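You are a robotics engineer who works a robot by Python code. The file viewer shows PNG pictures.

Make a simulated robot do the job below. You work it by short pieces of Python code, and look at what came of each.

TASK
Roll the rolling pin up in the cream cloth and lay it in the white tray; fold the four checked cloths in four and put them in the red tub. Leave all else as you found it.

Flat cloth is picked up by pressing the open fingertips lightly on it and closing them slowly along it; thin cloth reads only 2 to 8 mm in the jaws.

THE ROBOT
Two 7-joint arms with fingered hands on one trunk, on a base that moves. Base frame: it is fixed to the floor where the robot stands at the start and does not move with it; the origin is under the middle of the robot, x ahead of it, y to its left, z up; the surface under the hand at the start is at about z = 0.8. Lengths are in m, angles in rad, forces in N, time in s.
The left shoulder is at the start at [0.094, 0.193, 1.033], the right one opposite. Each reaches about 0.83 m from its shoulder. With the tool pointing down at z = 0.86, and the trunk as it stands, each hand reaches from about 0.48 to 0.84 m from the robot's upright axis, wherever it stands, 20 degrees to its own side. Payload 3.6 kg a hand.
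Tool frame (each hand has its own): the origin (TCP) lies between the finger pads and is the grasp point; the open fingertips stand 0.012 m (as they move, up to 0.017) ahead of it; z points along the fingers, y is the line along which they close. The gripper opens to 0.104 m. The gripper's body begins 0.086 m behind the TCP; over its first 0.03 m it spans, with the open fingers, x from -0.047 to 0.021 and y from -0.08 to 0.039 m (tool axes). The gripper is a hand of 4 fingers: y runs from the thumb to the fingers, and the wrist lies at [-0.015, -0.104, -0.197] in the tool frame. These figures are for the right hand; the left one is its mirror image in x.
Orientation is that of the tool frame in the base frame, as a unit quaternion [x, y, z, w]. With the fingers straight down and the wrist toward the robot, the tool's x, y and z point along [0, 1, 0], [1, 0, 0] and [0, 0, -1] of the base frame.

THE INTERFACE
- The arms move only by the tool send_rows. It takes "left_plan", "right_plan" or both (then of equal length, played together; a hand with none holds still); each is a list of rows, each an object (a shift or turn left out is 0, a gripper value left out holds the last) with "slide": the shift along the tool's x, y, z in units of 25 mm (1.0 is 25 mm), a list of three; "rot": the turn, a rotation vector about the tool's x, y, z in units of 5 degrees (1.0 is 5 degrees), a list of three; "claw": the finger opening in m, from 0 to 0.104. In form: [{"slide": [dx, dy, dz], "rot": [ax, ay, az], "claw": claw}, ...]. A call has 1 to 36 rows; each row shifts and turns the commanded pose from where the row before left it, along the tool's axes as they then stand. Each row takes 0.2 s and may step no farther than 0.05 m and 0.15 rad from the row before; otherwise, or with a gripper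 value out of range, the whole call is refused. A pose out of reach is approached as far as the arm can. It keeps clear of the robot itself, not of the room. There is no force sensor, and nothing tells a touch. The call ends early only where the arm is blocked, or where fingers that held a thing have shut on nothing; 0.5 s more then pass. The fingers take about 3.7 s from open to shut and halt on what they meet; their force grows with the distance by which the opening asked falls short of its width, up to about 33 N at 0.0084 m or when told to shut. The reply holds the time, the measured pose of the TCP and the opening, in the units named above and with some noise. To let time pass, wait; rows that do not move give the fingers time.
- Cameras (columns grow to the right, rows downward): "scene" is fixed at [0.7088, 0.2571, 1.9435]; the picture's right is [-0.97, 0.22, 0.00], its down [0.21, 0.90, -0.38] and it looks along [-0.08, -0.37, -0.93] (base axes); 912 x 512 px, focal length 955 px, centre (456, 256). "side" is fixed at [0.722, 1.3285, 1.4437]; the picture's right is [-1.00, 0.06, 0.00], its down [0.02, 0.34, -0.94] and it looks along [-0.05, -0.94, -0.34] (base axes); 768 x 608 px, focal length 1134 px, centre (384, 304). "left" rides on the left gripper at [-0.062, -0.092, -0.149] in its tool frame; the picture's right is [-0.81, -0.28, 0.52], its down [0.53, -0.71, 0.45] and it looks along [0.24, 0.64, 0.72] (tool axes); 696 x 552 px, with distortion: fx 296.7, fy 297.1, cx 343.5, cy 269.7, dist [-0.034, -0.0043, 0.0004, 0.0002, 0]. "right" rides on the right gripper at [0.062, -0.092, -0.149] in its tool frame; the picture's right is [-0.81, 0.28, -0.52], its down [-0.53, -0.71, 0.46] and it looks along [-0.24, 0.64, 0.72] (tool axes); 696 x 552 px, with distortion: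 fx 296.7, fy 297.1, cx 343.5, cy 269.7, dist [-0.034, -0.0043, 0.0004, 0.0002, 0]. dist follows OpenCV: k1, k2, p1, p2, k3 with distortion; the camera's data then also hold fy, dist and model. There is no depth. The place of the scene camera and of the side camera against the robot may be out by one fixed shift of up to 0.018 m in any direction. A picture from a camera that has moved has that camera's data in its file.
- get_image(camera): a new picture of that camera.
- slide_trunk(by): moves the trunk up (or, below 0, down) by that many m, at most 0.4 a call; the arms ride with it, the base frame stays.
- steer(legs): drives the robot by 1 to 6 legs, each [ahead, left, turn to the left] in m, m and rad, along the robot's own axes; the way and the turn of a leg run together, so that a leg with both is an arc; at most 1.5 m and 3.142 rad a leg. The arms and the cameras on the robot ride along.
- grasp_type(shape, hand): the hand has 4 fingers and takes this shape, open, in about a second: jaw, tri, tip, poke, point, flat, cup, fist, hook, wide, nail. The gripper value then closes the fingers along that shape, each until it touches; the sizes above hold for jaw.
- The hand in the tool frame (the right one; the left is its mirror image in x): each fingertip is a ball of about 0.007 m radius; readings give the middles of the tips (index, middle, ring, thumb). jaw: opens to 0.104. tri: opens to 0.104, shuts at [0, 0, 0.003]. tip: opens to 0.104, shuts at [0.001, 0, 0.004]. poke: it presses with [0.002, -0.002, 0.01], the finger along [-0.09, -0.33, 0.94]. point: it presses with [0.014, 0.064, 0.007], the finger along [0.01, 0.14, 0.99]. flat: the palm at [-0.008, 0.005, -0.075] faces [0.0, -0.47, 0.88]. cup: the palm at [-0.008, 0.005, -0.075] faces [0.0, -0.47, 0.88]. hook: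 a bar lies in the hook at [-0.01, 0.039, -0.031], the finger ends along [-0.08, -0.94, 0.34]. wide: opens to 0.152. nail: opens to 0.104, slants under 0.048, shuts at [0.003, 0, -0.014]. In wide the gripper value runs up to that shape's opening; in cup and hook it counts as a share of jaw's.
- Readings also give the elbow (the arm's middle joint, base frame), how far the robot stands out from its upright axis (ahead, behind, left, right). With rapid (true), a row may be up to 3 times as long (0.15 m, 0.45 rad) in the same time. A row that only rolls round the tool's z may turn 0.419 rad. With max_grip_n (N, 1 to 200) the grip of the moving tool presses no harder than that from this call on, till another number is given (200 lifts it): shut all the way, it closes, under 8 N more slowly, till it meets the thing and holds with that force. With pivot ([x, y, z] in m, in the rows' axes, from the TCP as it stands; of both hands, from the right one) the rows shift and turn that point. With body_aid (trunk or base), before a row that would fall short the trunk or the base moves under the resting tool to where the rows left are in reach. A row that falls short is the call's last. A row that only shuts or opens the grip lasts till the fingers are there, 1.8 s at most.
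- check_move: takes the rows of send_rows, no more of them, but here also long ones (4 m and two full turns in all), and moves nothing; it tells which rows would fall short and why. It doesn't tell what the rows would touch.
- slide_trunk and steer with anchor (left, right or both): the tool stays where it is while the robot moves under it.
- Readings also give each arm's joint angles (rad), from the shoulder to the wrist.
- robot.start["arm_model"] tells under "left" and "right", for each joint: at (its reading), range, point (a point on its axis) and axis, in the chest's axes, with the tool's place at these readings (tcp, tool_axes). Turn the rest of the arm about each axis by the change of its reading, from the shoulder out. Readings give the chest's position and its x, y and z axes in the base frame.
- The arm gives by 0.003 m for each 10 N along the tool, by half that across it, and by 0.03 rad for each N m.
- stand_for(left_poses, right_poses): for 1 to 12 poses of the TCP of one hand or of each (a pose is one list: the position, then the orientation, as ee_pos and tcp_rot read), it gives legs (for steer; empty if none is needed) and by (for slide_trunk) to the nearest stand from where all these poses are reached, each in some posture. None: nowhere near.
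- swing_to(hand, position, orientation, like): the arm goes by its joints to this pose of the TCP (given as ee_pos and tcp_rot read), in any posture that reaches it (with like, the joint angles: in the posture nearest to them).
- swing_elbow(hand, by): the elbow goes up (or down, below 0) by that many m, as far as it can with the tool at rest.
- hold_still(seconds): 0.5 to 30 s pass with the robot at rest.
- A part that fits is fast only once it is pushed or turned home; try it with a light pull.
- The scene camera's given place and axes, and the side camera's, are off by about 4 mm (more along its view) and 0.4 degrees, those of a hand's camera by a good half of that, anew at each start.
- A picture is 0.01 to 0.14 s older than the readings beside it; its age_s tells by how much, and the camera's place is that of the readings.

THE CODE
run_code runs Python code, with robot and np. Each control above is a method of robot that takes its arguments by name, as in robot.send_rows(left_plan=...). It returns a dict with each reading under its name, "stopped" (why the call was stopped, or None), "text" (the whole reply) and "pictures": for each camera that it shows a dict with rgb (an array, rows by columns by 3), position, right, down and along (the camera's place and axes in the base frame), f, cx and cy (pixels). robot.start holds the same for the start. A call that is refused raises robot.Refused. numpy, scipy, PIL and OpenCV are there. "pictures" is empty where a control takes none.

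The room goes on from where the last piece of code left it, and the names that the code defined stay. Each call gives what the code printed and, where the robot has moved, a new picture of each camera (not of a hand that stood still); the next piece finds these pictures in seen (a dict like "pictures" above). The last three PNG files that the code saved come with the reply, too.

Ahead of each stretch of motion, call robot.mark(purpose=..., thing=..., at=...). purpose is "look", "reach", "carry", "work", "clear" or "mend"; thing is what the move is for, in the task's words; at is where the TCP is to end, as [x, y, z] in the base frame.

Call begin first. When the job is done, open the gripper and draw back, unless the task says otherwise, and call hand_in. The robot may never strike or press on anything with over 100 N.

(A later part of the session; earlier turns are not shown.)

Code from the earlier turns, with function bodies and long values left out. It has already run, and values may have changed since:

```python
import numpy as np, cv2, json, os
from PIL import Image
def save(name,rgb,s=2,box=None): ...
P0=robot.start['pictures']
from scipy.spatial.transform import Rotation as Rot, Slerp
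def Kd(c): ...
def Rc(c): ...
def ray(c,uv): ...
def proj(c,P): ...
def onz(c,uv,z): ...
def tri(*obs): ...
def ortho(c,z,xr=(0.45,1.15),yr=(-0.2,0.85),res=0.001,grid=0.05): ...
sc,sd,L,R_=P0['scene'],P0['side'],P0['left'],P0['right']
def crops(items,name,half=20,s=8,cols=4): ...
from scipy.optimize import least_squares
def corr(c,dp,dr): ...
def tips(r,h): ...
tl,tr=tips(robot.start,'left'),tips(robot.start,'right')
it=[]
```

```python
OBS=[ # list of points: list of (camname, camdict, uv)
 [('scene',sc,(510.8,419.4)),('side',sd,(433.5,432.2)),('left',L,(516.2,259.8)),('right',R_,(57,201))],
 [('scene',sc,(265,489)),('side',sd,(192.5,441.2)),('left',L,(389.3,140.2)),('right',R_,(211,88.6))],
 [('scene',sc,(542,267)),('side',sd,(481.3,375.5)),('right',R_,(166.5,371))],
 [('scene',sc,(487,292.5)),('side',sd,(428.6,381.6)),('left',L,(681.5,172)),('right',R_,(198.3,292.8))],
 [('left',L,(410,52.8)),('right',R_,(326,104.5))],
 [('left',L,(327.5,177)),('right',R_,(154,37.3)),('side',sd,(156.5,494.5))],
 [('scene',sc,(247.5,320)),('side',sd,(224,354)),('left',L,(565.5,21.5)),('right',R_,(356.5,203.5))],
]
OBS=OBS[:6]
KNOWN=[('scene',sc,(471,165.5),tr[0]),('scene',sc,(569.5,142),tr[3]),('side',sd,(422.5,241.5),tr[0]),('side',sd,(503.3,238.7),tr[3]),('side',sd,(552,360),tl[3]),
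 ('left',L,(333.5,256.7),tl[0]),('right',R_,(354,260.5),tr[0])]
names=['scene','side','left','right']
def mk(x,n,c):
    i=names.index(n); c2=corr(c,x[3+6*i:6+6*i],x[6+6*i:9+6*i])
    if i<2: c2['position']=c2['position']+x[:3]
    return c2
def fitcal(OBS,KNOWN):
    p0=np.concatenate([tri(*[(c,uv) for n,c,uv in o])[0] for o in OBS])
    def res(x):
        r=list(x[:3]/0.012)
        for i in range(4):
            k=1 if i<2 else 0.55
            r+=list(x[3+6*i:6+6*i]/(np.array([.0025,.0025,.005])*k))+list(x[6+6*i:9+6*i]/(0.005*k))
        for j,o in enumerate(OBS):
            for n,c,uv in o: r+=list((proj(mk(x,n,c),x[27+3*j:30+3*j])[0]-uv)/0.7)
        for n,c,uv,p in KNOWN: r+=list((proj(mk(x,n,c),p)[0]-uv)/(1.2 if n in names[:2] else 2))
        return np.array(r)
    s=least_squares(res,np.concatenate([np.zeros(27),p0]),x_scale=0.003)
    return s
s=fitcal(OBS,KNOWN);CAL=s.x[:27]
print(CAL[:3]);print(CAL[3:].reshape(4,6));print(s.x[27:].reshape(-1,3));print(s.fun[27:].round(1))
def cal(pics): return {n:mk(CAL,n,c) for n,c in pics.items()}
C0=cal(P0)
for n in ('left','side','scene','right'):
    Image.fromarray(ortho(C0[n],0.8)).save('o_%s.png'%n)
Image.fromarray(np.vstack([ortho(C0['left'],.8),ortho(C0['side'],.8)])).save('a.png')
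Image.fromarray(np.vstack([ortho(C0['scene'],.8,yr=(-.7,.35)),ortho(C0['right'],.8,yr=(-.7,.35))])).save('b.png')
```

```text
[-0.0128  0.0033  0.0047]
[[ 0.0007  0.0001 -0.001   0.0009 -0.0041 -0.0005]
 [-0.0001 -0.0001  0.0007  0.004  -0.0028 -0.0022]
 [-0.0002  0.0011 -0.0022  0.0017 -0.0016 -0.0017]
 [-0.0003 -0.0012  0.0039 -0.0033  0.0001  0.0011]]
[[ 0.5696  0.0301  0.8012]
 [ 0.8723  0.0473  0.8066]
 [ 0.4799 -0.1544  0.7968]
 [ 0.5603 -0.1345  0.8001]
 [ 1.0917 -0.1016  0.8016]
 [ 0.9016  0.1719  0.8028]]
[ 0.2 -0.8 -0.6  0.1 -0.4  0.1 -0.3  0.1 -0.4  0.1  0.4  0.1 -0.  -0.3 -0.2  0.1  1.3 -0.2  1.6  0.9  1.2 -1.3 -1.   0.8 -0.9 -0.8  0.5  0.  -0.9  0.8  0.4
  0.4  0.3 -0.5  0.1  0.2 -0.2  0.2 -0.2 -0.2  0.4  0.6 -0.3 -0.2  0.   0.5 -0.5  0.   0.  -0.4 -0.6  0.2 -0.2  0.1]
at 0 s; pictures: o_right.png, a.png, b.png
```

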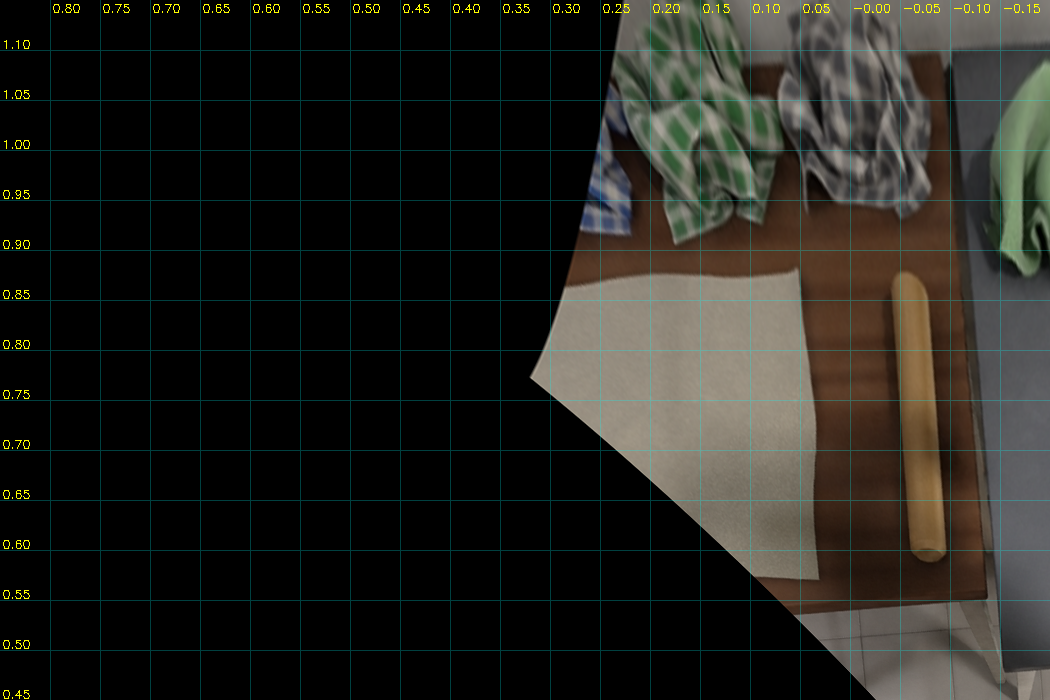

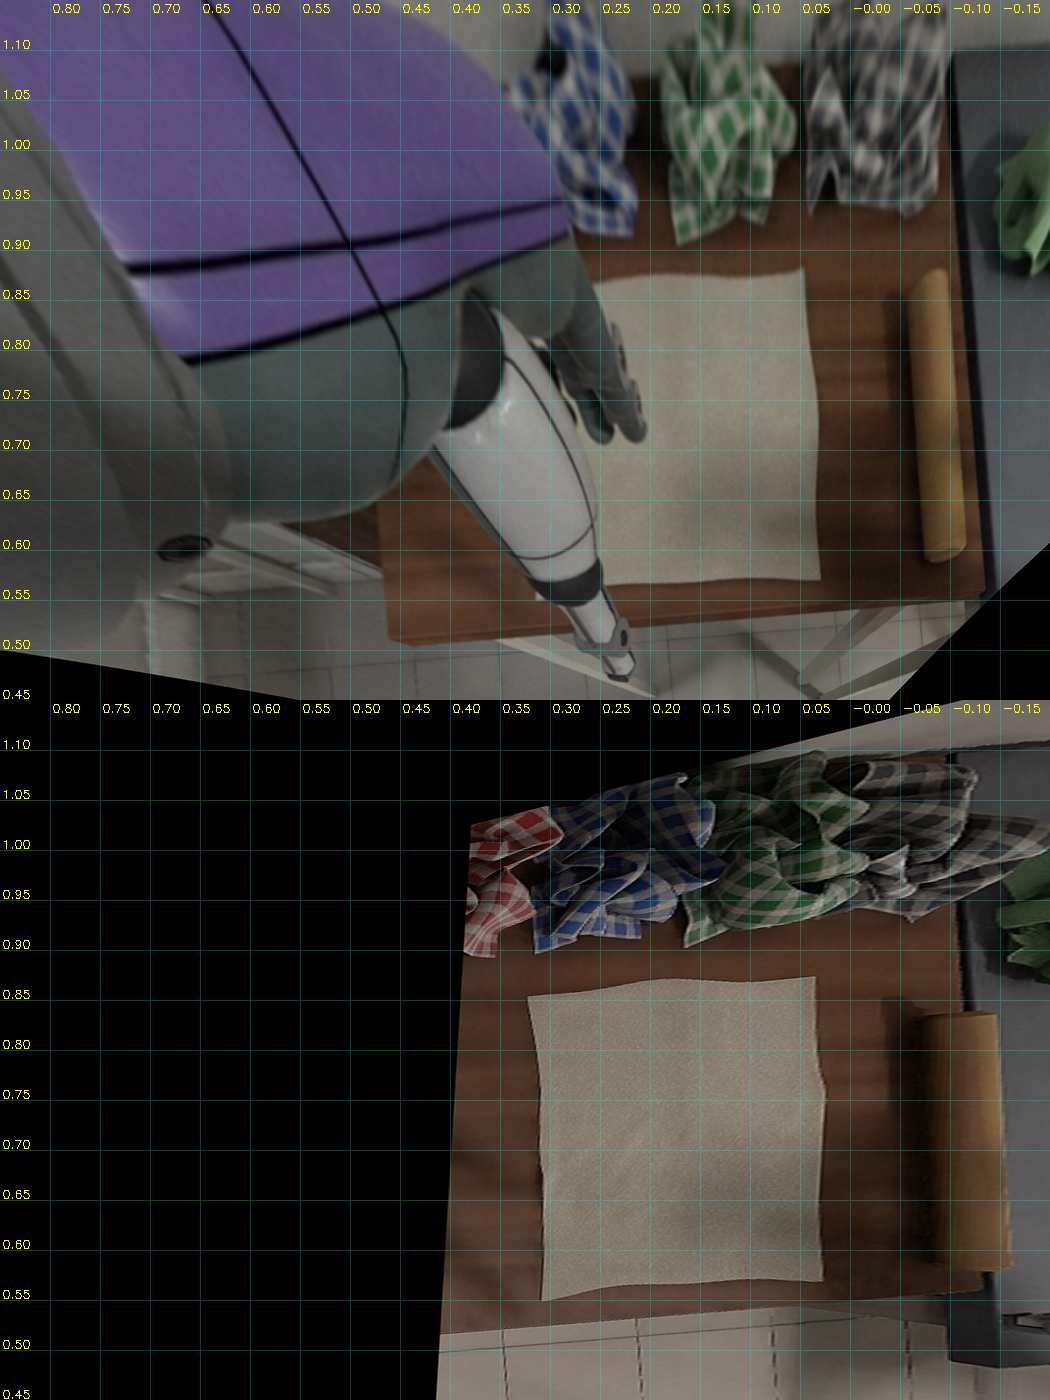

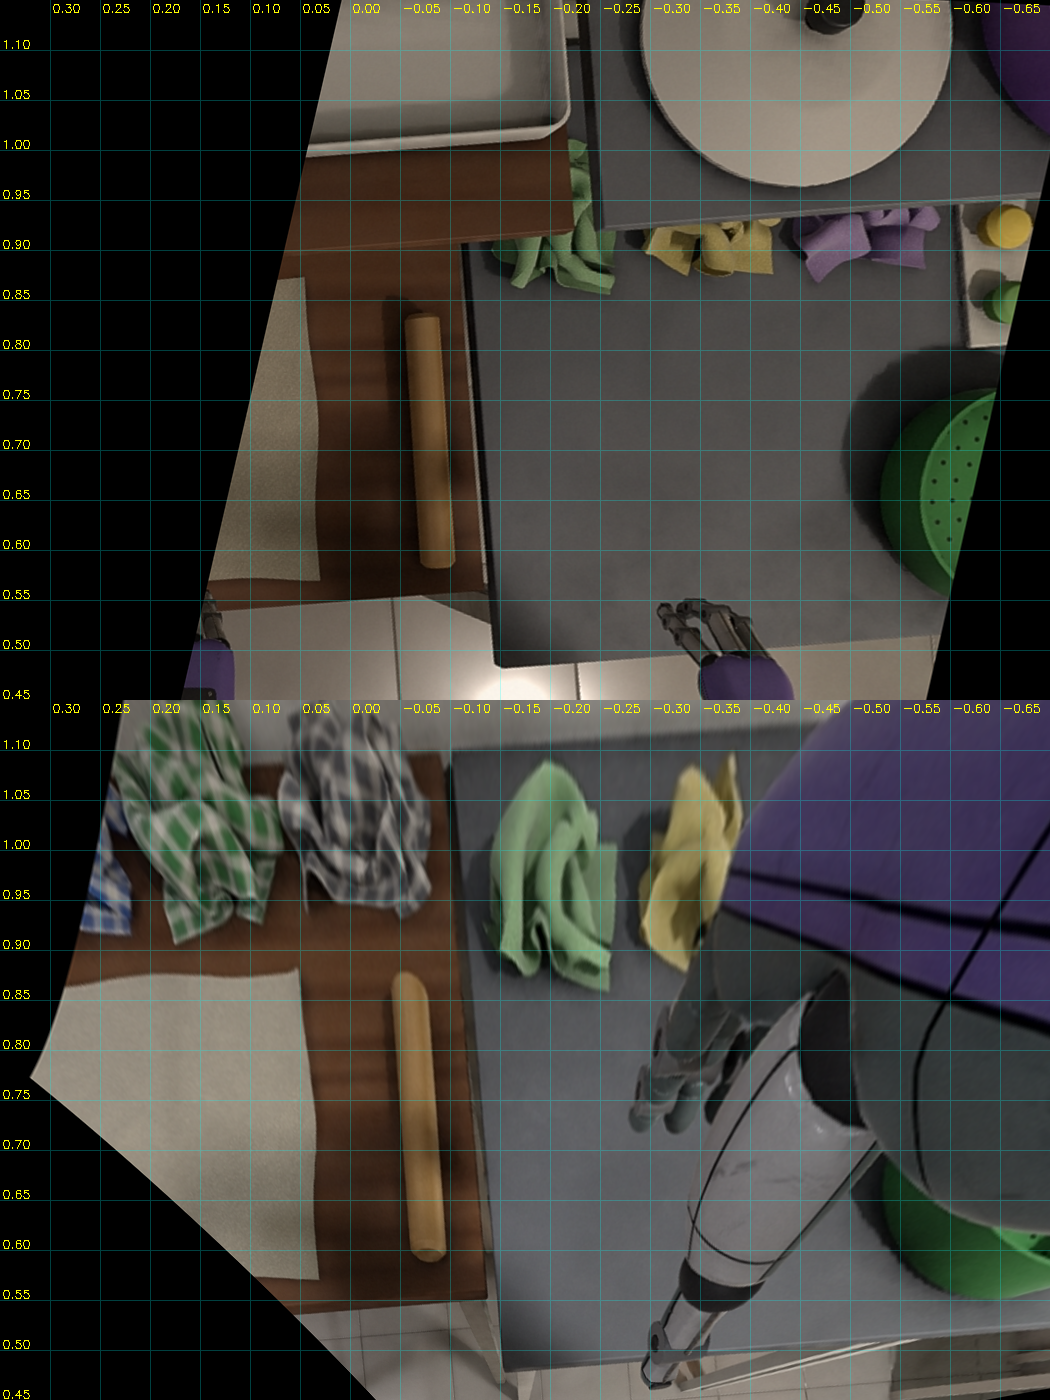

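```python
sc,sd,L,R_=C0['scene'],C0['side'],C0['left'],C0['right']
print('pin near',tri((sc,(477,333)),(sd,(415,387)),(L,(612,174)),(R_,(172,242))))
print('pin far',tri((sc,(283,386)),(sd,(231,394)),(L,(456,98)),(R_,(262,136))))
p,_=tri((sc,(197,290)),(sd,(203,155)));print('shelf corner',p);zs=p[2]
print('tray corner',tri((sc,(116,315)),(sd,(147,136))))
print('shelf front left top',onz(sd,(198,307),zs))
print('tub near bottom',onz(sd,(150,301),zs),onz(sd,(0,307),zs))
for z in (1.21,1.22,1.23):
    print(z,'tub rim',onz(sd,(153,245),z),onz(sd,(164,189),z),onz(sd,(0,247),z))
zt=1.174
print('tray rim',[onz(sd,uv,zt) for uv in[(50,136),(148,135),(138,187),(13,191)]],[onz(sc,uv,zt) for uv in[(120,313),(161,511),(0,340)]])
print('brown corner left',onz(L,(223,472),.8),onz(L,(216,380),.8))
save('a.png',sd['rgb'],5,(0,330,260,608))
save('b.png',L['rgb'],5,(230,30,470,230))
save('c.png',R_['rgb'],5,(90,0,340,140))
```

```text
pin near (array([ 0.5861, -0.0822,  0.8174]), array([0.0021, 0.0035, 0.0028, 0.0025]))
pin far (array([ 0.832 , -0.0646,  0.8202]), array([0.0025, 0.0009, 0.004 , 0.002 ]))
shelf corner [ 0.8528 -0.0779  1.1412]
tray corner (array([ 0.9176, -0.0585,  1.17  ]), array([0.0005, 0.0005]))
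shelf front left top [0.8062 0.4814 1.1412]
tub near bottom [0.846  0.4648 1.1412] [0.9626 0.4715 1.1412]
1.21 tub rim [0.8293 0.5381 1.21  ] [0.8416 0.3718 1.21  ] [0.9384 0.5361 1.21  ]
1.22 tub rim [0.8242 0.5714 1.22  ] [0.836  0.4121 1.22  ] [0.9287 0.5695 1.22  ]
1.23 tub rim [0.8192 0.6046 1.23  ] [0.8305 0.4523 1.23  ] [0.9191 0.6028 1.23  ]
tray rim [array([ 1.0309, -0.0457,  1.174 ]), array([ 0.9137, -0.0441,  1.174 ]), array([0.8885, 0.2169, 1.174 ]), array([1.0088, 0.2254, 1.174 ])] [array([ 0.9135, -0.0579,  1.174 ]), array([0.8977, 0.1146, 1.174 ]), array([ 1.0144, -0.0564,  1.174 ])]
brown corner left [0.5146 0.4611 0.8   ] [0.6449 0.4713 0.8   ]
at 0 s; pictures: a.png, b.png, c.png
```

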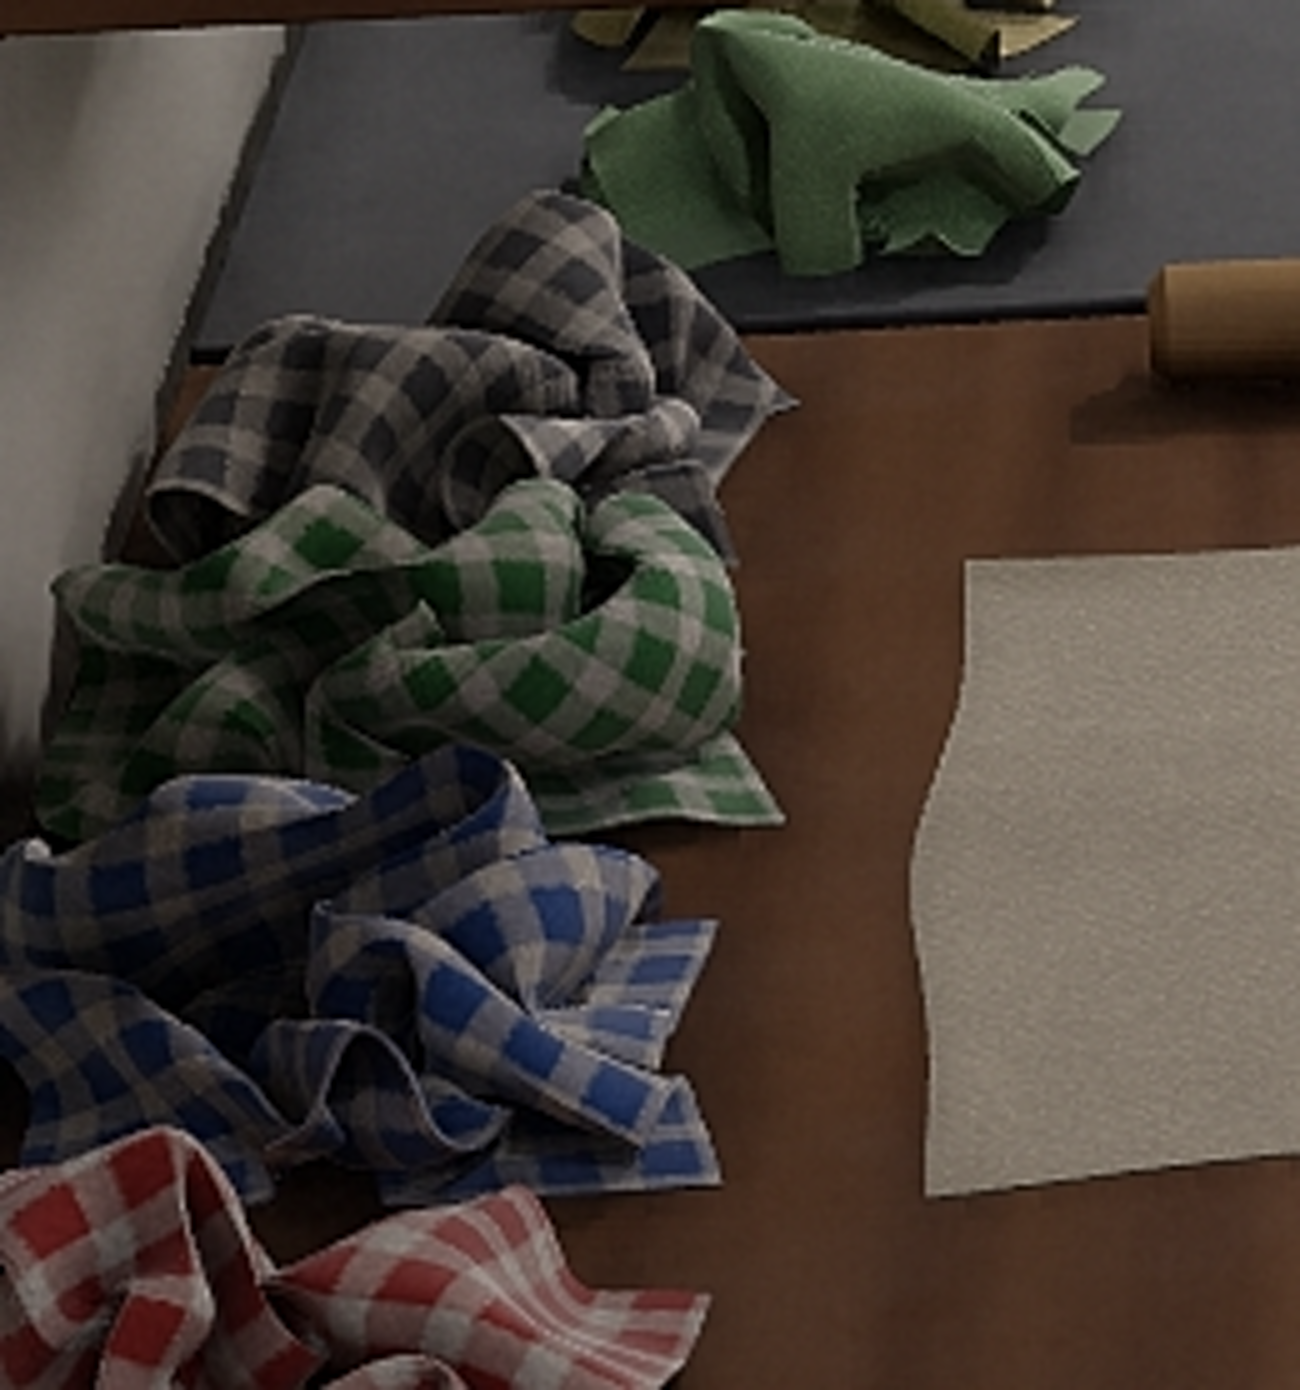

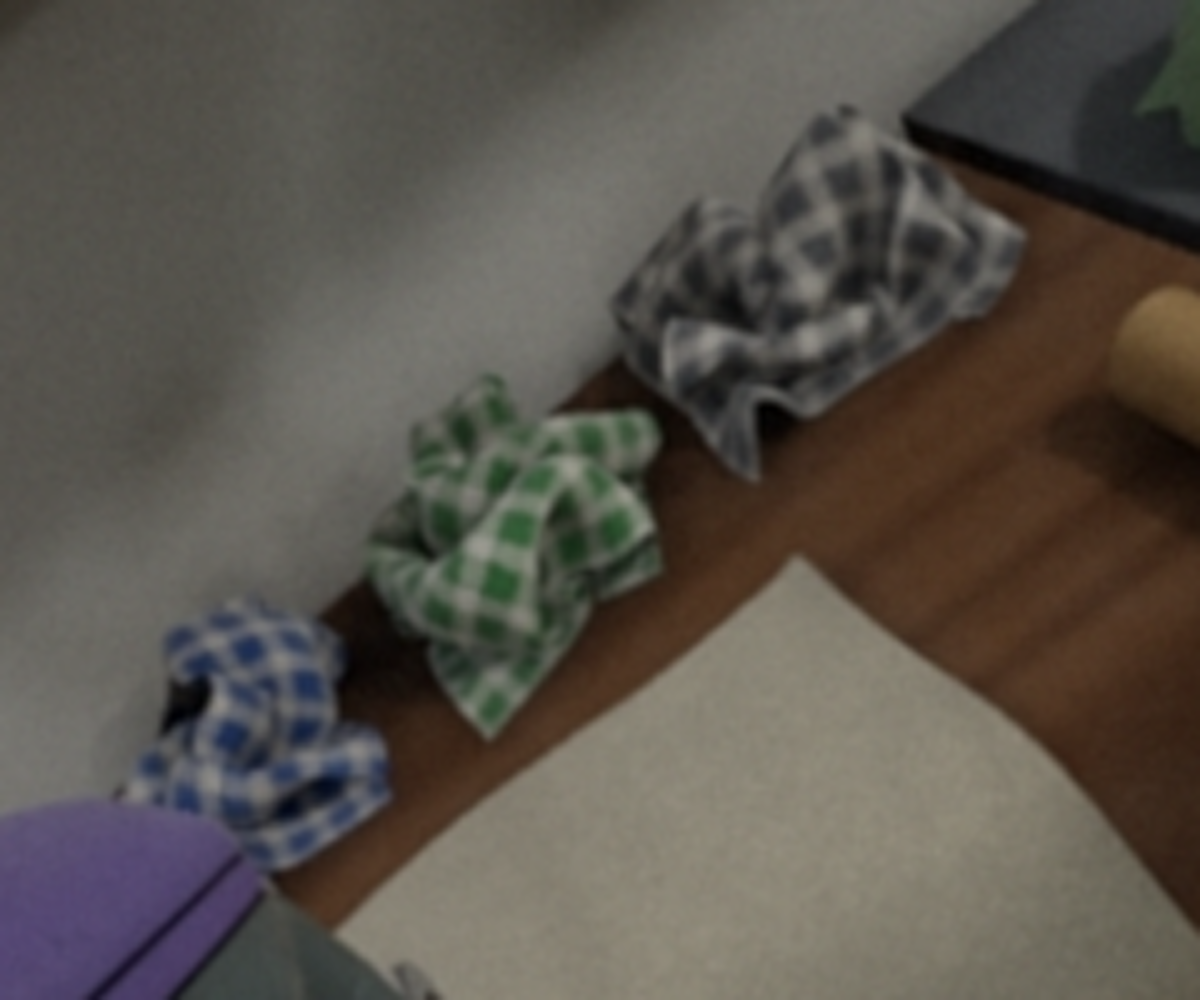

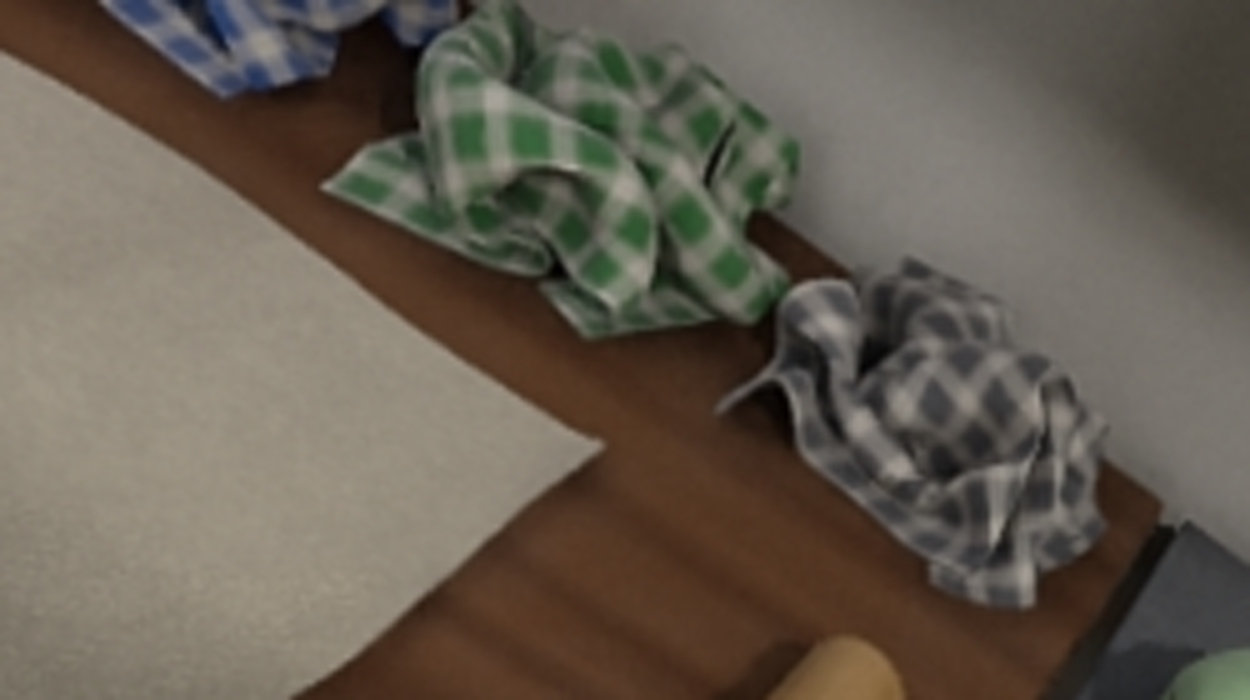

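```python
AM=robot.start['arm_model']
def fk_chest(h,q,allp=False):
    m=AM[h]; R=np.eye(3);t=np.zeros(3);pts=[];axs=[]
    for i in range(7):
        a=np.array(m['axis'][i]);a=a/np.linalg.norm(a);p=np.array(m['point'][i])
        pts.append(R@p+t);axs.append(R@a)
        Ri=Rot.from_rotvec(a*(q[i]-m['at'][i])).as_matrix()
        t=R@(p-Ri@p)+t;R=R@Ri
    P=R@np.array(m['tcp'])+t; A=np.array(m['tool_axes']).T;u,s_,vt=np.linalg.svd(A);Rt=R@(u@vt)
    return (P,Rt,np.array(pts),np.array(axs)) if allp else (P,Rt)
def chest_of(r): return np.array(r['chest position']),np.array(r['chest axes']).T
CH0=chest_of(robot.start)
def Rz(a): return Rot.from_rotvec([0,0,a]).as_matrix()
def chest_at(x,y,th,dz=0):
    p,R=CH0; return Rz(th)@(p-np.array([-0.0018,0.001,0]))+np.array([x,y,dz]),Rz(th)@R
def fk(h,q,ch):
    P,R,pts,axs=fk_chest(h,q,True); return ch[0]+ch[1]@P,ch[1]@R,ch[0]+pts@ch[1].T,axs@ch[1].T
def ik(h,P,R,ch,q0,iters=60,wmid=0.02):
    rg=np.array(AM[h]['range']);q=np.array(q0,float);mid=rg.mean(1);hw=(rg[:,1]-rg[:,0])/2
    for it in range(iters):
        p,r,pts,axs=fk(h,q,ch)
        e=np.r_[P-p,0.3*Rot.from_matrix(R@r.T).as_rotvec()]
        if np.linalg.norm(e)<2e-4 and it>8: break
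        J=np.vstack([np.cross(axs,p-pts).T,0.3*axs.T])
        u=(q-mid)/hw; W=np.diag(1/(1+8*np.abs(u)**8))
        Ji=W@J.T@np.linalg.inv(J@W@J.T+1e-4*np.eye(6))
        dq=Ji@e+(np.eye(7)-Ji@J)@(-wmid*5*u**5)
        dq*=min(1,0.25/max(1e-9,np.abs(dq).max()))
        q=np.clip(q+dq,rg[:,0]+0.03,rg[:,1]-0.03)
    p,r,pts,axs=fk(h,q,ch)
    return q,np.linalg.norm(P-p),np.linalg.norm(Rot.from_matrix(R@r.T).as_rotvec()),pts
RD=np.array([[0,1,0],[1,0,0],[0,0,-1.]])
def ori(yaw=0,pitch=0,roll=0):
    # degrees. yaw about base z (finger side heading), pitch>0 tips the tool z toward the finger side (forward), roll about closing axis
    return Rz(np.radians(yaw))@RD@Rot.from_rotvec([-np.radians(pitch),0,0]).as_matrix()@Rot.from_rotvec([0,np.radians(roll),0]).as_matrix()
print(ori(0,30,0), ori(0,0,30))
q0={h:np.array(robot.start[h+'_joint angles']) for h in('left','right')}
for h in q0:
    p,R,pts,_=fk(h,q0[h],CH0);print(p,pts)
def reach(h,P,R,ch,q=None):
    q,e,a,pts=ik(h,np.array(P,float),R,ch,q0[h] if q is None else q)
    return '%s e=%.3f a=%.2f q=%s elbow=%s'%(h,e,a,q.round(2),pts[3].round(2))
for bx in(0.05,0.1,0.15):
    ch=chest_at(bx,0.15,0.07);print('base',bx)
    print(' pin',reach('right',(0.71,-0.073,0.815),ori(94),ch))
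    print(' place',reach('right',(0.645,0.17,0.82),ori(4),ch))
    print(' edge',reach('right',(0.585,0.08,0.81),ori(4),ch))
    print(' edge',reach('left',(0.57,0.26,0.81),ori(4),ch))
    print(' flat',reach('right',(0.53,0.1,0.77),ori(4,28),ch))
    print(' flat',reach('right',(0.82,0.1,0.77),ori(4,28),ch))
print('knee',tri((sc,(727,330)),(R_,(0,0)))[0], [onz(sc,(727,330),z) for z in(0.4,0.5,0.6)],onz(sc,(697,385),0))
print([onz(sd,(693,588),z) for z in(0.4,0.5,0.6)])
```

```text
[[ 0.     0.866  0.5  ]
 [ 1.     0.     0.   ]
 [ 0.     0.5   -0.866]] [[ 0.     1.     0.   ]
 [ 0.866  0.     0.5  ]
 [ 0.5    0.    -0.866]]
[0.5108 0.1682 0.9584] [[0.0938 0.1246 1.033 ]
 [0.0938 0.1926 1.033 ]
 [0.15   0.2674 1.0307]
 [0.3021 0.4268 1.0383]
 [0.3532 0.3563 1.0803]
 [0.4061 0.1834 1.1556]
 [0.4393 0.1833 1.1117]]
[ 0.504  -0.2329  0.9806] [[ 0.0938 -0.1246  1.033 ]
 [ 0.0938 -0.1926  1.033 ]
 [ 0.1376 -0.2753  1.0284]
 [ 0.2617 -0.4572  1.0332]
 [ 0.3216 -0.401   1.0843]
 [ 0.3994 -0.2476  1.1778]
 [ 0.4326 -0.2477  1.1339]]
base 0.05
 pin right e=0.067 a=1.82 q=[ 2.05  0.43 -0.83  0.35 -1.56  1.68 -2.97] elbow=[ 0.46 -0.13  1.01]
 place right e=0.000 a=0.00 q=[ 2.06  0.46 -1.45  1.77 -2.3   1.48 -1.84] elbow=[ 0.46 -0.13  1.  ]
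 edge right e=0.000 a=0.00 q=[ 1.96  0.79 -1.38  2.15 -2.33  1.52 -1.82] elbow=[ 0.41 -0.22  0.98]
 edge left e=0.000 a=0.00 q=[ 1.97  0.69 -1.4   2.13  0.8  -1.57  1.38] elbow=[0.37 0.54 0.98]
 flat right e=0.012 a=0.07 q=[ 2.54  0.28 -2.54  2.46 -2.83  1.67 -0.59] elbow=[ 0.46 -0.09  1.11]
 flat right e=0.000 a=0.00 q=[ 2.24  0.41 -2.11  1.33 -2.83  0.77 -1.29] elbow=[ 0.46 -0.12  1.03]
base 0.1
 pin right e=0.061 a=1.55 q=[ 1.86  0.6  -0.74  0.85 -1.56  1.72 -2.97] elbow=[ 0.48 -0.18  0.96]
 place right e=0.000 a=0.00 q=[ 2.09  0.5  -1.49  1.97 -2.3   1.56 -1.69] elbow=[ 0.5  -0.14  1.  ]
 edge right e=0.000 a=0.00 q=[ 1.98  0.82 -1.43  2.33 -2.34  1.6  -1.68] elbow=[ 0.45 -0.23  0.99]
 edge left e=0.000 a=0.00 q=[ 2.02  0.74 -1.48  2.32  0.81 -1.63  1.53] elbow=[0.42 0.55 0.99]
 flat right e=0.038 a=0.11 q=[ 2.51  0.14 -2.54  2.48 -2.83  1.86 -0.43] elbow=[ 0.51 -0.04  1.1 ]
 flat right e=0.008 a=0.05 q=[ 2.32  0.46 -2.2   1.59 -2.83  0.92 -1.16] elbow=[ 0.51 -0.13  1.05]
base 0.15
 pin right e=0.054 a=1.33 q=[ 1.63  0.73 -0.55  1.29 -1.55  1.76 -2.97] elbow=[ 0.49 -0.22  0.92]
 place right e=0.000 a=0.00 q=[ 2.14  0.51 -1.56  2.15 -2.27  1.63 -1.52] elbow=[ 0.55 -0.14  1.01]
 edge right e=0.008 a=0.02 q=[ 2.29  0.82 -1.77  2.48 -2.29  1.54 -1.4 ] elbow=[ 0.51 -0.23  1.05]
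 edge left e=0.003 a=0.01 q=[ 2.26  0.74 -1.74  2.48  0.86 -1.58  1.78] elbow=[0.47 0.55 1.04]
 flat right e=0.075 a=0.22 q=[ 2.54 -0.18 -2.54  2.48 -2.6   1.98 -0.06] elbow=[0.55 0.06 1.11]
 flat right e=0.015 a=0.09 q=[ 2.39  0.49 -2.28  1.81 -2.83  1.07 -1.06] elbow=[ 0.55 -0.14  1.07]
knee [ 0.4368 -0.0047  1.0602] [array([ 0.1305, -0.1162,  0.4   ]), array([ 0.167 , -0.0918,  0.5   ]), array([ 0.2034, -0.0675,  0.6   ])] [ 0.0853 -0.1133  0.    ]
[array([ 0.1229, -0.1937,  0.4   ]), array([ 0.1788, -0.0482,  0.5   ]), array([0.2347, 0.0972, 0.6   ])]
at 0 s; pictures: none, as the robot has not moved
```

```python
def margin(h,q):
    rg=np.array(AM[h]['range']); return np.minimum(q-rg[:,0],rg[:,1]-q)
def interp(p0,R0,p1,R1,n):
    rv=Rot.from_matrix(R0.T@R1).as_rotvec()
    return [(p0+(p1-p0)*s,R0@Rot.from_rotvec(rv*s).as_matrix()) for s in np.arange(1,n+1)/n]
def follow(h,poses,ch,q,verbose=True):
    p,R,_,_=fk(h,q,ch); out=[]
    for P,Rr in poses:
        P=np.array(P,float);worst=0
        for pp,rr in interp(p,R,P,Rr,6):
            q,e,a,pts=ik(h,pp,rr,ch,q,iters=25);worst=max(worst,e+0.3*a)
        p,R=P,Rr; m=margin(h,q)
        if verbose: print('  %s %s err=%.3f worst=%.3f q=%s min margin %.2f@%d elbow=%s'%(h,P.round(3),e+.3*a,worst,q.round(2),m.min(),m.argmin()+1,pts[3].round(2)))
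        out.append((worst,m.min()))
    return q,out
qflipR=q0['right']+np.array([0,0,0,0,np.pi,-2*q0['right'][5],np.pi])
for b in [(0.12,0.05,0.07),(0.12,0.1,0.07),(0.15,0.1,0.07),(0.10,0.05,-0.1)]:
    ch=chest_at(*b);print('base',b)
    follow('left',[((0.71,-0.073,0.815),ori(-86)),((0.645,0.17,0.82),ori(4)),((0.57,0.26,0.81),ori(4)),((0.58,0.24,0.77),ori(4,28)),((0.82,0.24,0.77),ori(4,28))],ch,q0['left'])
    follow('right',[((0.71,-0.073,0.815),ori(-86)),((0.645,0.17,0.82),ori(4)),((0.585,0.08,0.81),ori(4)),((0.58,0.1,0.77),ori(4,28)),((0.82,0.1,0.77),ori(4,28))],ch,q0['right'])
    print(' flipped')
    follow('right',[((0.71,-0.073,0.815),ori(94)),((0.645,0.17,0.82),ori(4)),((0.585,0.08,0.81),ori(4)),((0.58,0.1,0.77),ori(4,28)),((0.82,0.1,0.77),ori(4,28))],ch,qflipR)
```

```text
0.08@4 elbow=[0.34 0.53 1.01]
  left [0.58 0.24 0.77] err=0.035 worst=0.045 q=[ 1.34  1.07 -1.31  2.48 -0.2  -1.42  1.47] min margin 0.03@4 elbow=[0.3  0.52 0.91]
  left [0.82 0.24 0.77] err=0.000 worst=0.000 q=[ 1.6   0.65 -1.15  1.63  0.11 -0.97  1.18] min margin 0.88@4 elbow=[0.41 0.43 0.89]
  right [ 0.71  -0.073  0.815] err=0.000 worst=0.000 q=[ 2.5   0.33 -2.09  1.45 -1.57  1.75 -0.56] min margin 0.26@6 elbow=[ 0.53 -0.19  1.11]
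  right [0.645 0.17  0.82 ] err=0.000 worst=0.000 q=[ 2.38  0.15 -1.81  1.78 -2.1   1.39 -1.41] min margin 0.56@2 elbow=[ 0.54 -0.13  1.08]
  right [0.585 0.08  0.81 ] err=0.000 worst=0.000 q=[ 2.37  0.43 -1.83  2.22 -2.19  1.5  -1.27] min margin 0.29@4 elbow=[ 0.53 -0.22  1.08]
  right [0.58 0.1  0.77] err=0.000 worst=0.000 q=[ 2.51 -0.06 -2.35  2.29 -2.6   1.72 -0.52] min margin 0.22@3 elbow=[ 0.53 -0.08  1.11]
  right [0.82 0.1  0.77] err=0.000 worst=0.000 q=[ 2.34  0.18 -2.24  1.5  -2.74  1.04 -1.08] min margin 0.12@5 elbow=[ 0.54 -0.15  1.06]
 flipped
  right [ 0.71  -0.073  0.815] err=0.000 worst=0.000 q=[ 1.86  0.74 -1.06  1.35  1.82 -1.44 -1.03] min margin 0.57@6 elbow=[ 0.48 -0.31  0.96]
  right [0.645 0.17  0.82 ] err=0.000 worst=0.000 q=[ 2.12  0.18 -1.54  1.78  0.85 -1.62  1.57] min margin 0.39@6 elbow=[ 0.54 -0.14  1.01]
  right [0.585 0.08  0.81 ] err=0.000 worst=0.000 q=[ 2.29  0.44 -1.75  2.22  0.92 -1.56  1.83] min margin 0.29@4 elbow=[ 0.53 -0.22  1.05]
  right [0.58 0.1  0.77] err=0.000 worst=0.000 q=[ 2.22  0.17 -2.14  2.29  0.31 -1.89  2.26] min margin 0.12@6 elbow=[ 0.54 -0.14  1.02]
  right [0.82 0.1  0.77] err=0.000 worst=0.000 q=[ 1.89  0.33 -1.57  1.5   0.13 -1.17  1.52] min margin 0.73@2 elbow=[ 0.52 -0.19  0.94]
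base (0.12, 0.1, 0.07)
  left [ 0.71  -0.073  0.815] err=0.000 worst=0.000 q=[ 2.04 -0.2  -1.28  0.75  1.64 -1.16 -0.73] min margin 0.20@2 elbow=[0.51 0.23 0.99]
  left [0.645 0.17  0.82 ] err=0.000 worst=0.000 q=[ 2.11  0.56 -1.52  2.06  0.86 -1.56  1.49] min margin 0.45@6 elbow=[0.47 0.46 1.01]
  left [0.57 0.26 0.81] err=0.000 worst=0.000 q=[ 2.13  0.94 -1.6   2.42  0.83 -1.5   1.52] min margin 0.09@4 elbow=[0.39 0.55 1.02]
  left [0.58 0.24 0.77] err=0.017 worst=0.031 q=[ 1.38  0.86 -1.37  2.48 -0.23 -1.6   1.43] min margin 0.03@4 elbow=[0.34 0.53 0.87]
  left [0.82 0.24 0.77] err=0.000 worst=0.000 q=[ 1.6   0.53 -1.16  1.61  0.06 -1.07  1.19] min margin 0.90@4 elbow=[0.43 0.45 0.88]
  right [ 0.71  -0.073  0.815] err=0.000 worst=0.000 q=[ 2.5   0.47 -2.09  1.53 -1.65  1.75 -0.6 ] min margin 0.26@6 elbow=[ 0.52 -0.19  1.1 ]
  right [0.645 0.17  0.82 ] err=0.000 worst=0.000 q=[ 2.37  0.32 -1.8   1.93 -2.14  1.4  -1.43] min margin 0.59@4 elbow=[ 0.54 -0.14  1.08]
  right [0.585 0.08  0.81 ] err=0.000 worst=0.000 q=[ 2.34  0.62 -1.81  2.33 -2.24  1.5  -1.36] min margin 0.19@4 elbow=[ 0.51 -0.23  1.06]
  right [0.58 0.1  0.77] err=0.001 worst=0.001 q=[ 2.52  0.07 -2.44  2.41 -2.73  1.75 -0.51] min margin 0.10@4 elbow=[ 0.53 -0.07  1.11]
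  right [0.82 0.1  0.77] err=0.001 worst=0.008 q=[ 2.35  0.33 -2.23  1.61 -2.82  1.02 -1.09] min margin 0.04@5 elbow=[ 0.54 -0.14  1.06]
 flipped
  right [ 0.71  -0.073  0.815] err=0.000 worst=0.000 q=[ 1.85  0.82 -1.05  1.31  1.86 -1.49 -1.14] min margin 0.52@6 elbow=[ 0.47 -0.28  0.97]
  right [0.645 0.17  0.82 ] err=0.000 worst=0.000 q=[ 2.1   0.34 -1.51  1.93  0.84 -1.62  1.55] min margin 0.39@6 elbow=[ 0.54 -0.14  1.  ]
  right [0.585 0.08  0.81 ] err=0.000 worst=0.000 q=[ 2.25  0.63 -1.72  2.33  0.88 -1.55  1.74] min margin 0.19@4 elbow=[ 0.51 -0.23  1.04]
  right [0.58 0.1  0.77] err=0.000 worst=0.000 q=[ 1.66  0.54 -1.68  2.41 -0.17 -1.88  1.61] min margin 0.10@4 elbow=[ 0.48 -0.21  0.88]
  right [0.82 0.1  0.77] err=0.000 worst=0.000 q=[ 1.69  0.46 -1.3   1.61  0.05 -1.15  1.31] min margin 0.86@2 elbow=[ 0.5  -0.18  0.9 ]
base (0.15, 0.1, 0.07)
  left [ 0.71  -0.073  0.815] err=0.000 worst=0.000 q=[ 2.01 -0.11 -1.3   1.01  1.57 -1.15 -0.55] min margin 0.29@2 elbow=[0.54 0.26 0.98]
  left [0.645 0.17  0.82 ] err=0.000 worst=0.000 q=[ 2.14  0.58 -1.56  2.18  0.87 -1.59  1.58] min margin 0.34@4 elbow=[0.5  0.46 1.02]
  left [0.57 0.26 0.81] err=0.033 worst=0.033 q=[ 2.15  0.97 -1.63  2.48  0.82 -1.54  1.59] min margin 0.03@4 elbow=[0.41 0.55 1.02]
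  left [0.58 0.24 0.77] err=0.076 worst=0.101 q=[ 1.21  0.86 -1.28  2.48 -0.34 -1.64  1.35] min margin 0.03@4 elbow=[0.35 0.53 0.85]
  left [0.82 0.24 0.77] err=0.000 worst=0.000 q=[ 1.44  0.53 -0.99  1.75 -0.01 -1.14  1.08] min margin 0.76@4 elbow=[0.44 0.45 0.85]
  right [ 0.71  -0.073  0.815] err=0.000 worst=0.000 q=[ 2.53  0.52 -2.1   1.68 -1.62  1.76 -0.51] min margin 0.25@6 elbow=[ 0.54 -0.2   1.11]
  right [0.645 0.17  0.82 ] err=0.000 worst=0.000 q=[ 2.4   0.31 -1.81  2.03 -2.13  1.44 -1.33] min margin 0.49@4 elbow=[ 0.56 -0.13  1.08]
  right [0.585 0.08  0.81 ] err=0.000 worst=0.000 q=[ 2.37  0.59 -1.84  2.42 -2.23  1.54 -1.25] min margin 0.09@4 elbow=[ 0.54 -0.22  1.07]
  right [0.58 0.1  0.77] err=0.001 worst=0.017 q=[ 2.54 -0.05 -2.46  2.48 -2.64  1.82 -0.36] min margin 0.04@4 elbow=[ 0.56 -0.03  1.11]
  right [0.82 0.1  0.77] err=0.003 worst=0.007 q=[ 2.38  0.34 -2.26  1.74 -2.83  1.11 -1.03] min margin 0.03@5 elbow=[ 0.56 -0.15  1.07]
 flipped
  right [ 0.71  -0.073  0.815] err=0.000 worst=0.000 q=[ 1.8   0.9  -1.02  1.48  1.87 -1.45 -1.06] min margin 0.56@6 elbow=[ 0.48 -0.3   0.96]
  right [0.645 0.17  0.82 ] err=0.000 worst=0.000 q=[ 2.15  0.34 -1.57  2.03  0.88 -1.65  1.66] min margin 0.36@6 elbow=[ 0.57 -0.14  1.02]
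  right [0.585 0.08  0.81 ] err=0.000 worst=0.000 q=[ 2.3   0.61 -1.78  2.42  0.89 -1.59  1.86] min margin 0.09@4 elbow=[ 0.54 -0.22  1.05]
  right [0.58 0.1  0.77] err=0.004 worst=0.016 q=[ 2.23  0.26 -2.23  2.48  0.23 -1.98  2.32] min margin 0.03@6 elbow=[ 0.57 -0.12  1.02]
  right [0.82 0.1  0.77] err=0.000 worst=0.000 q=[ 1.81  0.52 -1.51  1.74  0.08 -1.23  1.49] min margin 0.78@4 elbow=[ 0.53 -0.2   0.93]
base (0.1, 0.05, -0.1)
  left [ 0.71  -0.073  0.815] err=0.000 worst=0.000 q=[ 1.97  0.22 -1.2   1.1   1.58 -1.21 -0.62] min margin 0.62@2 elbow=[0.52 0.24 0.97]
  left [0.645 0.17  0.82 ] err=0.000 worst=0.000 q=[ 1.96  0.95 -1.34  2.18  0.84 -1.54  1.35] min margin 0.33@4 elbow=[0.44 0.45 0.99]
  left [0.57 0.26 0.81] err=0.000 worst=0.000 q=[ 1.87  1.38 -1.33  2.47  0.85 -1.37  1.31] min margin 0.05@4 elbow=[0.33 0.52 1.01]
  left [0.58 0.24 0.77] err=0.062 worst=0.075 q=[ 1.24  1.3  -1.25  2.48 -0.22 -1.4   1.63] min margin 0.03@4 elbow=[0.31 0.52 0.95]
  left [0.82 0.24 0.77] err=0.000 worst=0.000 q=[ 1.54  0.87 -1.09  1.69  0.13 -0.96  1.24] min margin 0.82@4 elbow=[0.42 0.43 0.91]
  right [ 0.71  -0.073  0.815] err=0.000 worst=0.000 q=[ 2.42  0.01 -2.06  1.09 -1.59  1.74 -0.76] min margin 0.27@6 elbow=[ 0.48 -0.16  1.09]
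  right [0.645 0.17  0.82 ] err=0.000 worst=0.000 q=[ 2.34 -0.07 -1.76  1.53 -2.09  1.32 -1.58] min margin 0.33@2 elbow=[ 0.49 -0.13  1.07]
  right [0.585 0.08  0.81 ] err=0.000 worst=0.000 q=[ 2.35  0.22 -1.79  2.01 -2.18  1.4  -1.42] min margin 0.51@4 elbow=[ 0.48 -0.22  1.07]
  right [0.58 0.1  0.77] err=0.000 worst=0.000 q=[ 2.48 -0.14 -2.27  2.12 -2.65  1.58 -0.69] min margin 0.21@5 elbow=[ 0.48 -0.12  1.1 ]
  right [0.82 0.1  0.77] err=0.000 worst=0.000 q=[ 2.27 -0.09 -2.19  1.18 -2.67  0.86 -1.21] min margin 0.19@5 elbow=[ 0.49 -0.13  1.04]
 flipped
  right [ 0.71  -0.073  0.815] err=0.000 worst=0.000 q=[ 1.97  0.37 -1.14  0.98  1.8  -1.49 -1.19] min margin 0.52@6 elbow=[ 0.46 -0.27  0.98]
  right [0.645 0.17  0.82 ] err=0.000 worst=0.000 q=[ 2.09 -0.06 -1.5   1.53  0.82 -1.53  1.4 ] min margin 0.34@2 elbow=[ 0.49 -0.14  1.  ]
  right [0.585 0.08  0.81 ] err=0.000 worst=0.000 q=[ 2.23  0.24 -1.68  2.01  0.9  -1.5   1.65] min margin 0.50@6 elbow=[ 0.48 -0.23  1.04]
  right [0.58 0.1  0.77] err=0.000 worst=0.000 q=[ 2.02  0.13 -1.93  2.12  0.15 -1.76  1.91] min margin 0.24@6 elbow=[ 0.48 -0.2   0.97]
  right [0.82 0.1  0.77] err=0.000 worst=0.000 q=[ 1.85  0.03 -1.5   1.18  0.12 -1.01  1.38] min margin 0.43@2 elbow=[ 0.47 -0.16  0.93]
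at 0 s; pictures: none, as the robot has not moved
```

```python
a=ortho(sc,0.817,xr=(0.55,0.9),yr=(-0.14,0.0),res=0.0004,grid=0.02)
b=ortho(R_,0.817,xr=(0.55,0.9),yr=(-0.14,0.0),res=0.0004,grid=0.02)
c=ortho(sd,0.817,xr=(0.55,0.9),yr=(-0.14,0.0),res=0.0004,grid=0.02)
d=ortho(L,0.817,xr=(0.55,0.9),yr=(-0.14,0.0),res=0.0004,grid=0.02)
Image.fromarray(np.hstack([a,b,c,d])).save('a.png')
for uv in[(433.5,432.2),(192.5,441.2),(185.5,569),(479.5,551.5),(455,500),(446,470),(182,505)]:
    print(uv,onz(sd,uv,0.802))
```

```text
(433.5, 432.2) [0.5692 0.0314 0.802 ]
(192.5, 441.2) [0.8738 0.0379 0.802 ]
(185.5, 569) [0.8525 0.3264 0.802 ]
(479.5, 551.5) [0.5493 0.3123 0.802 ]
(455, 500) [0.5622 0.2043 0.802 ]
(446, 470) [0.5645 0.1328 0.802 ]
(182, 505) [0.87   0.1965 0.802 ]
at 0 s; pictures: a.png
```

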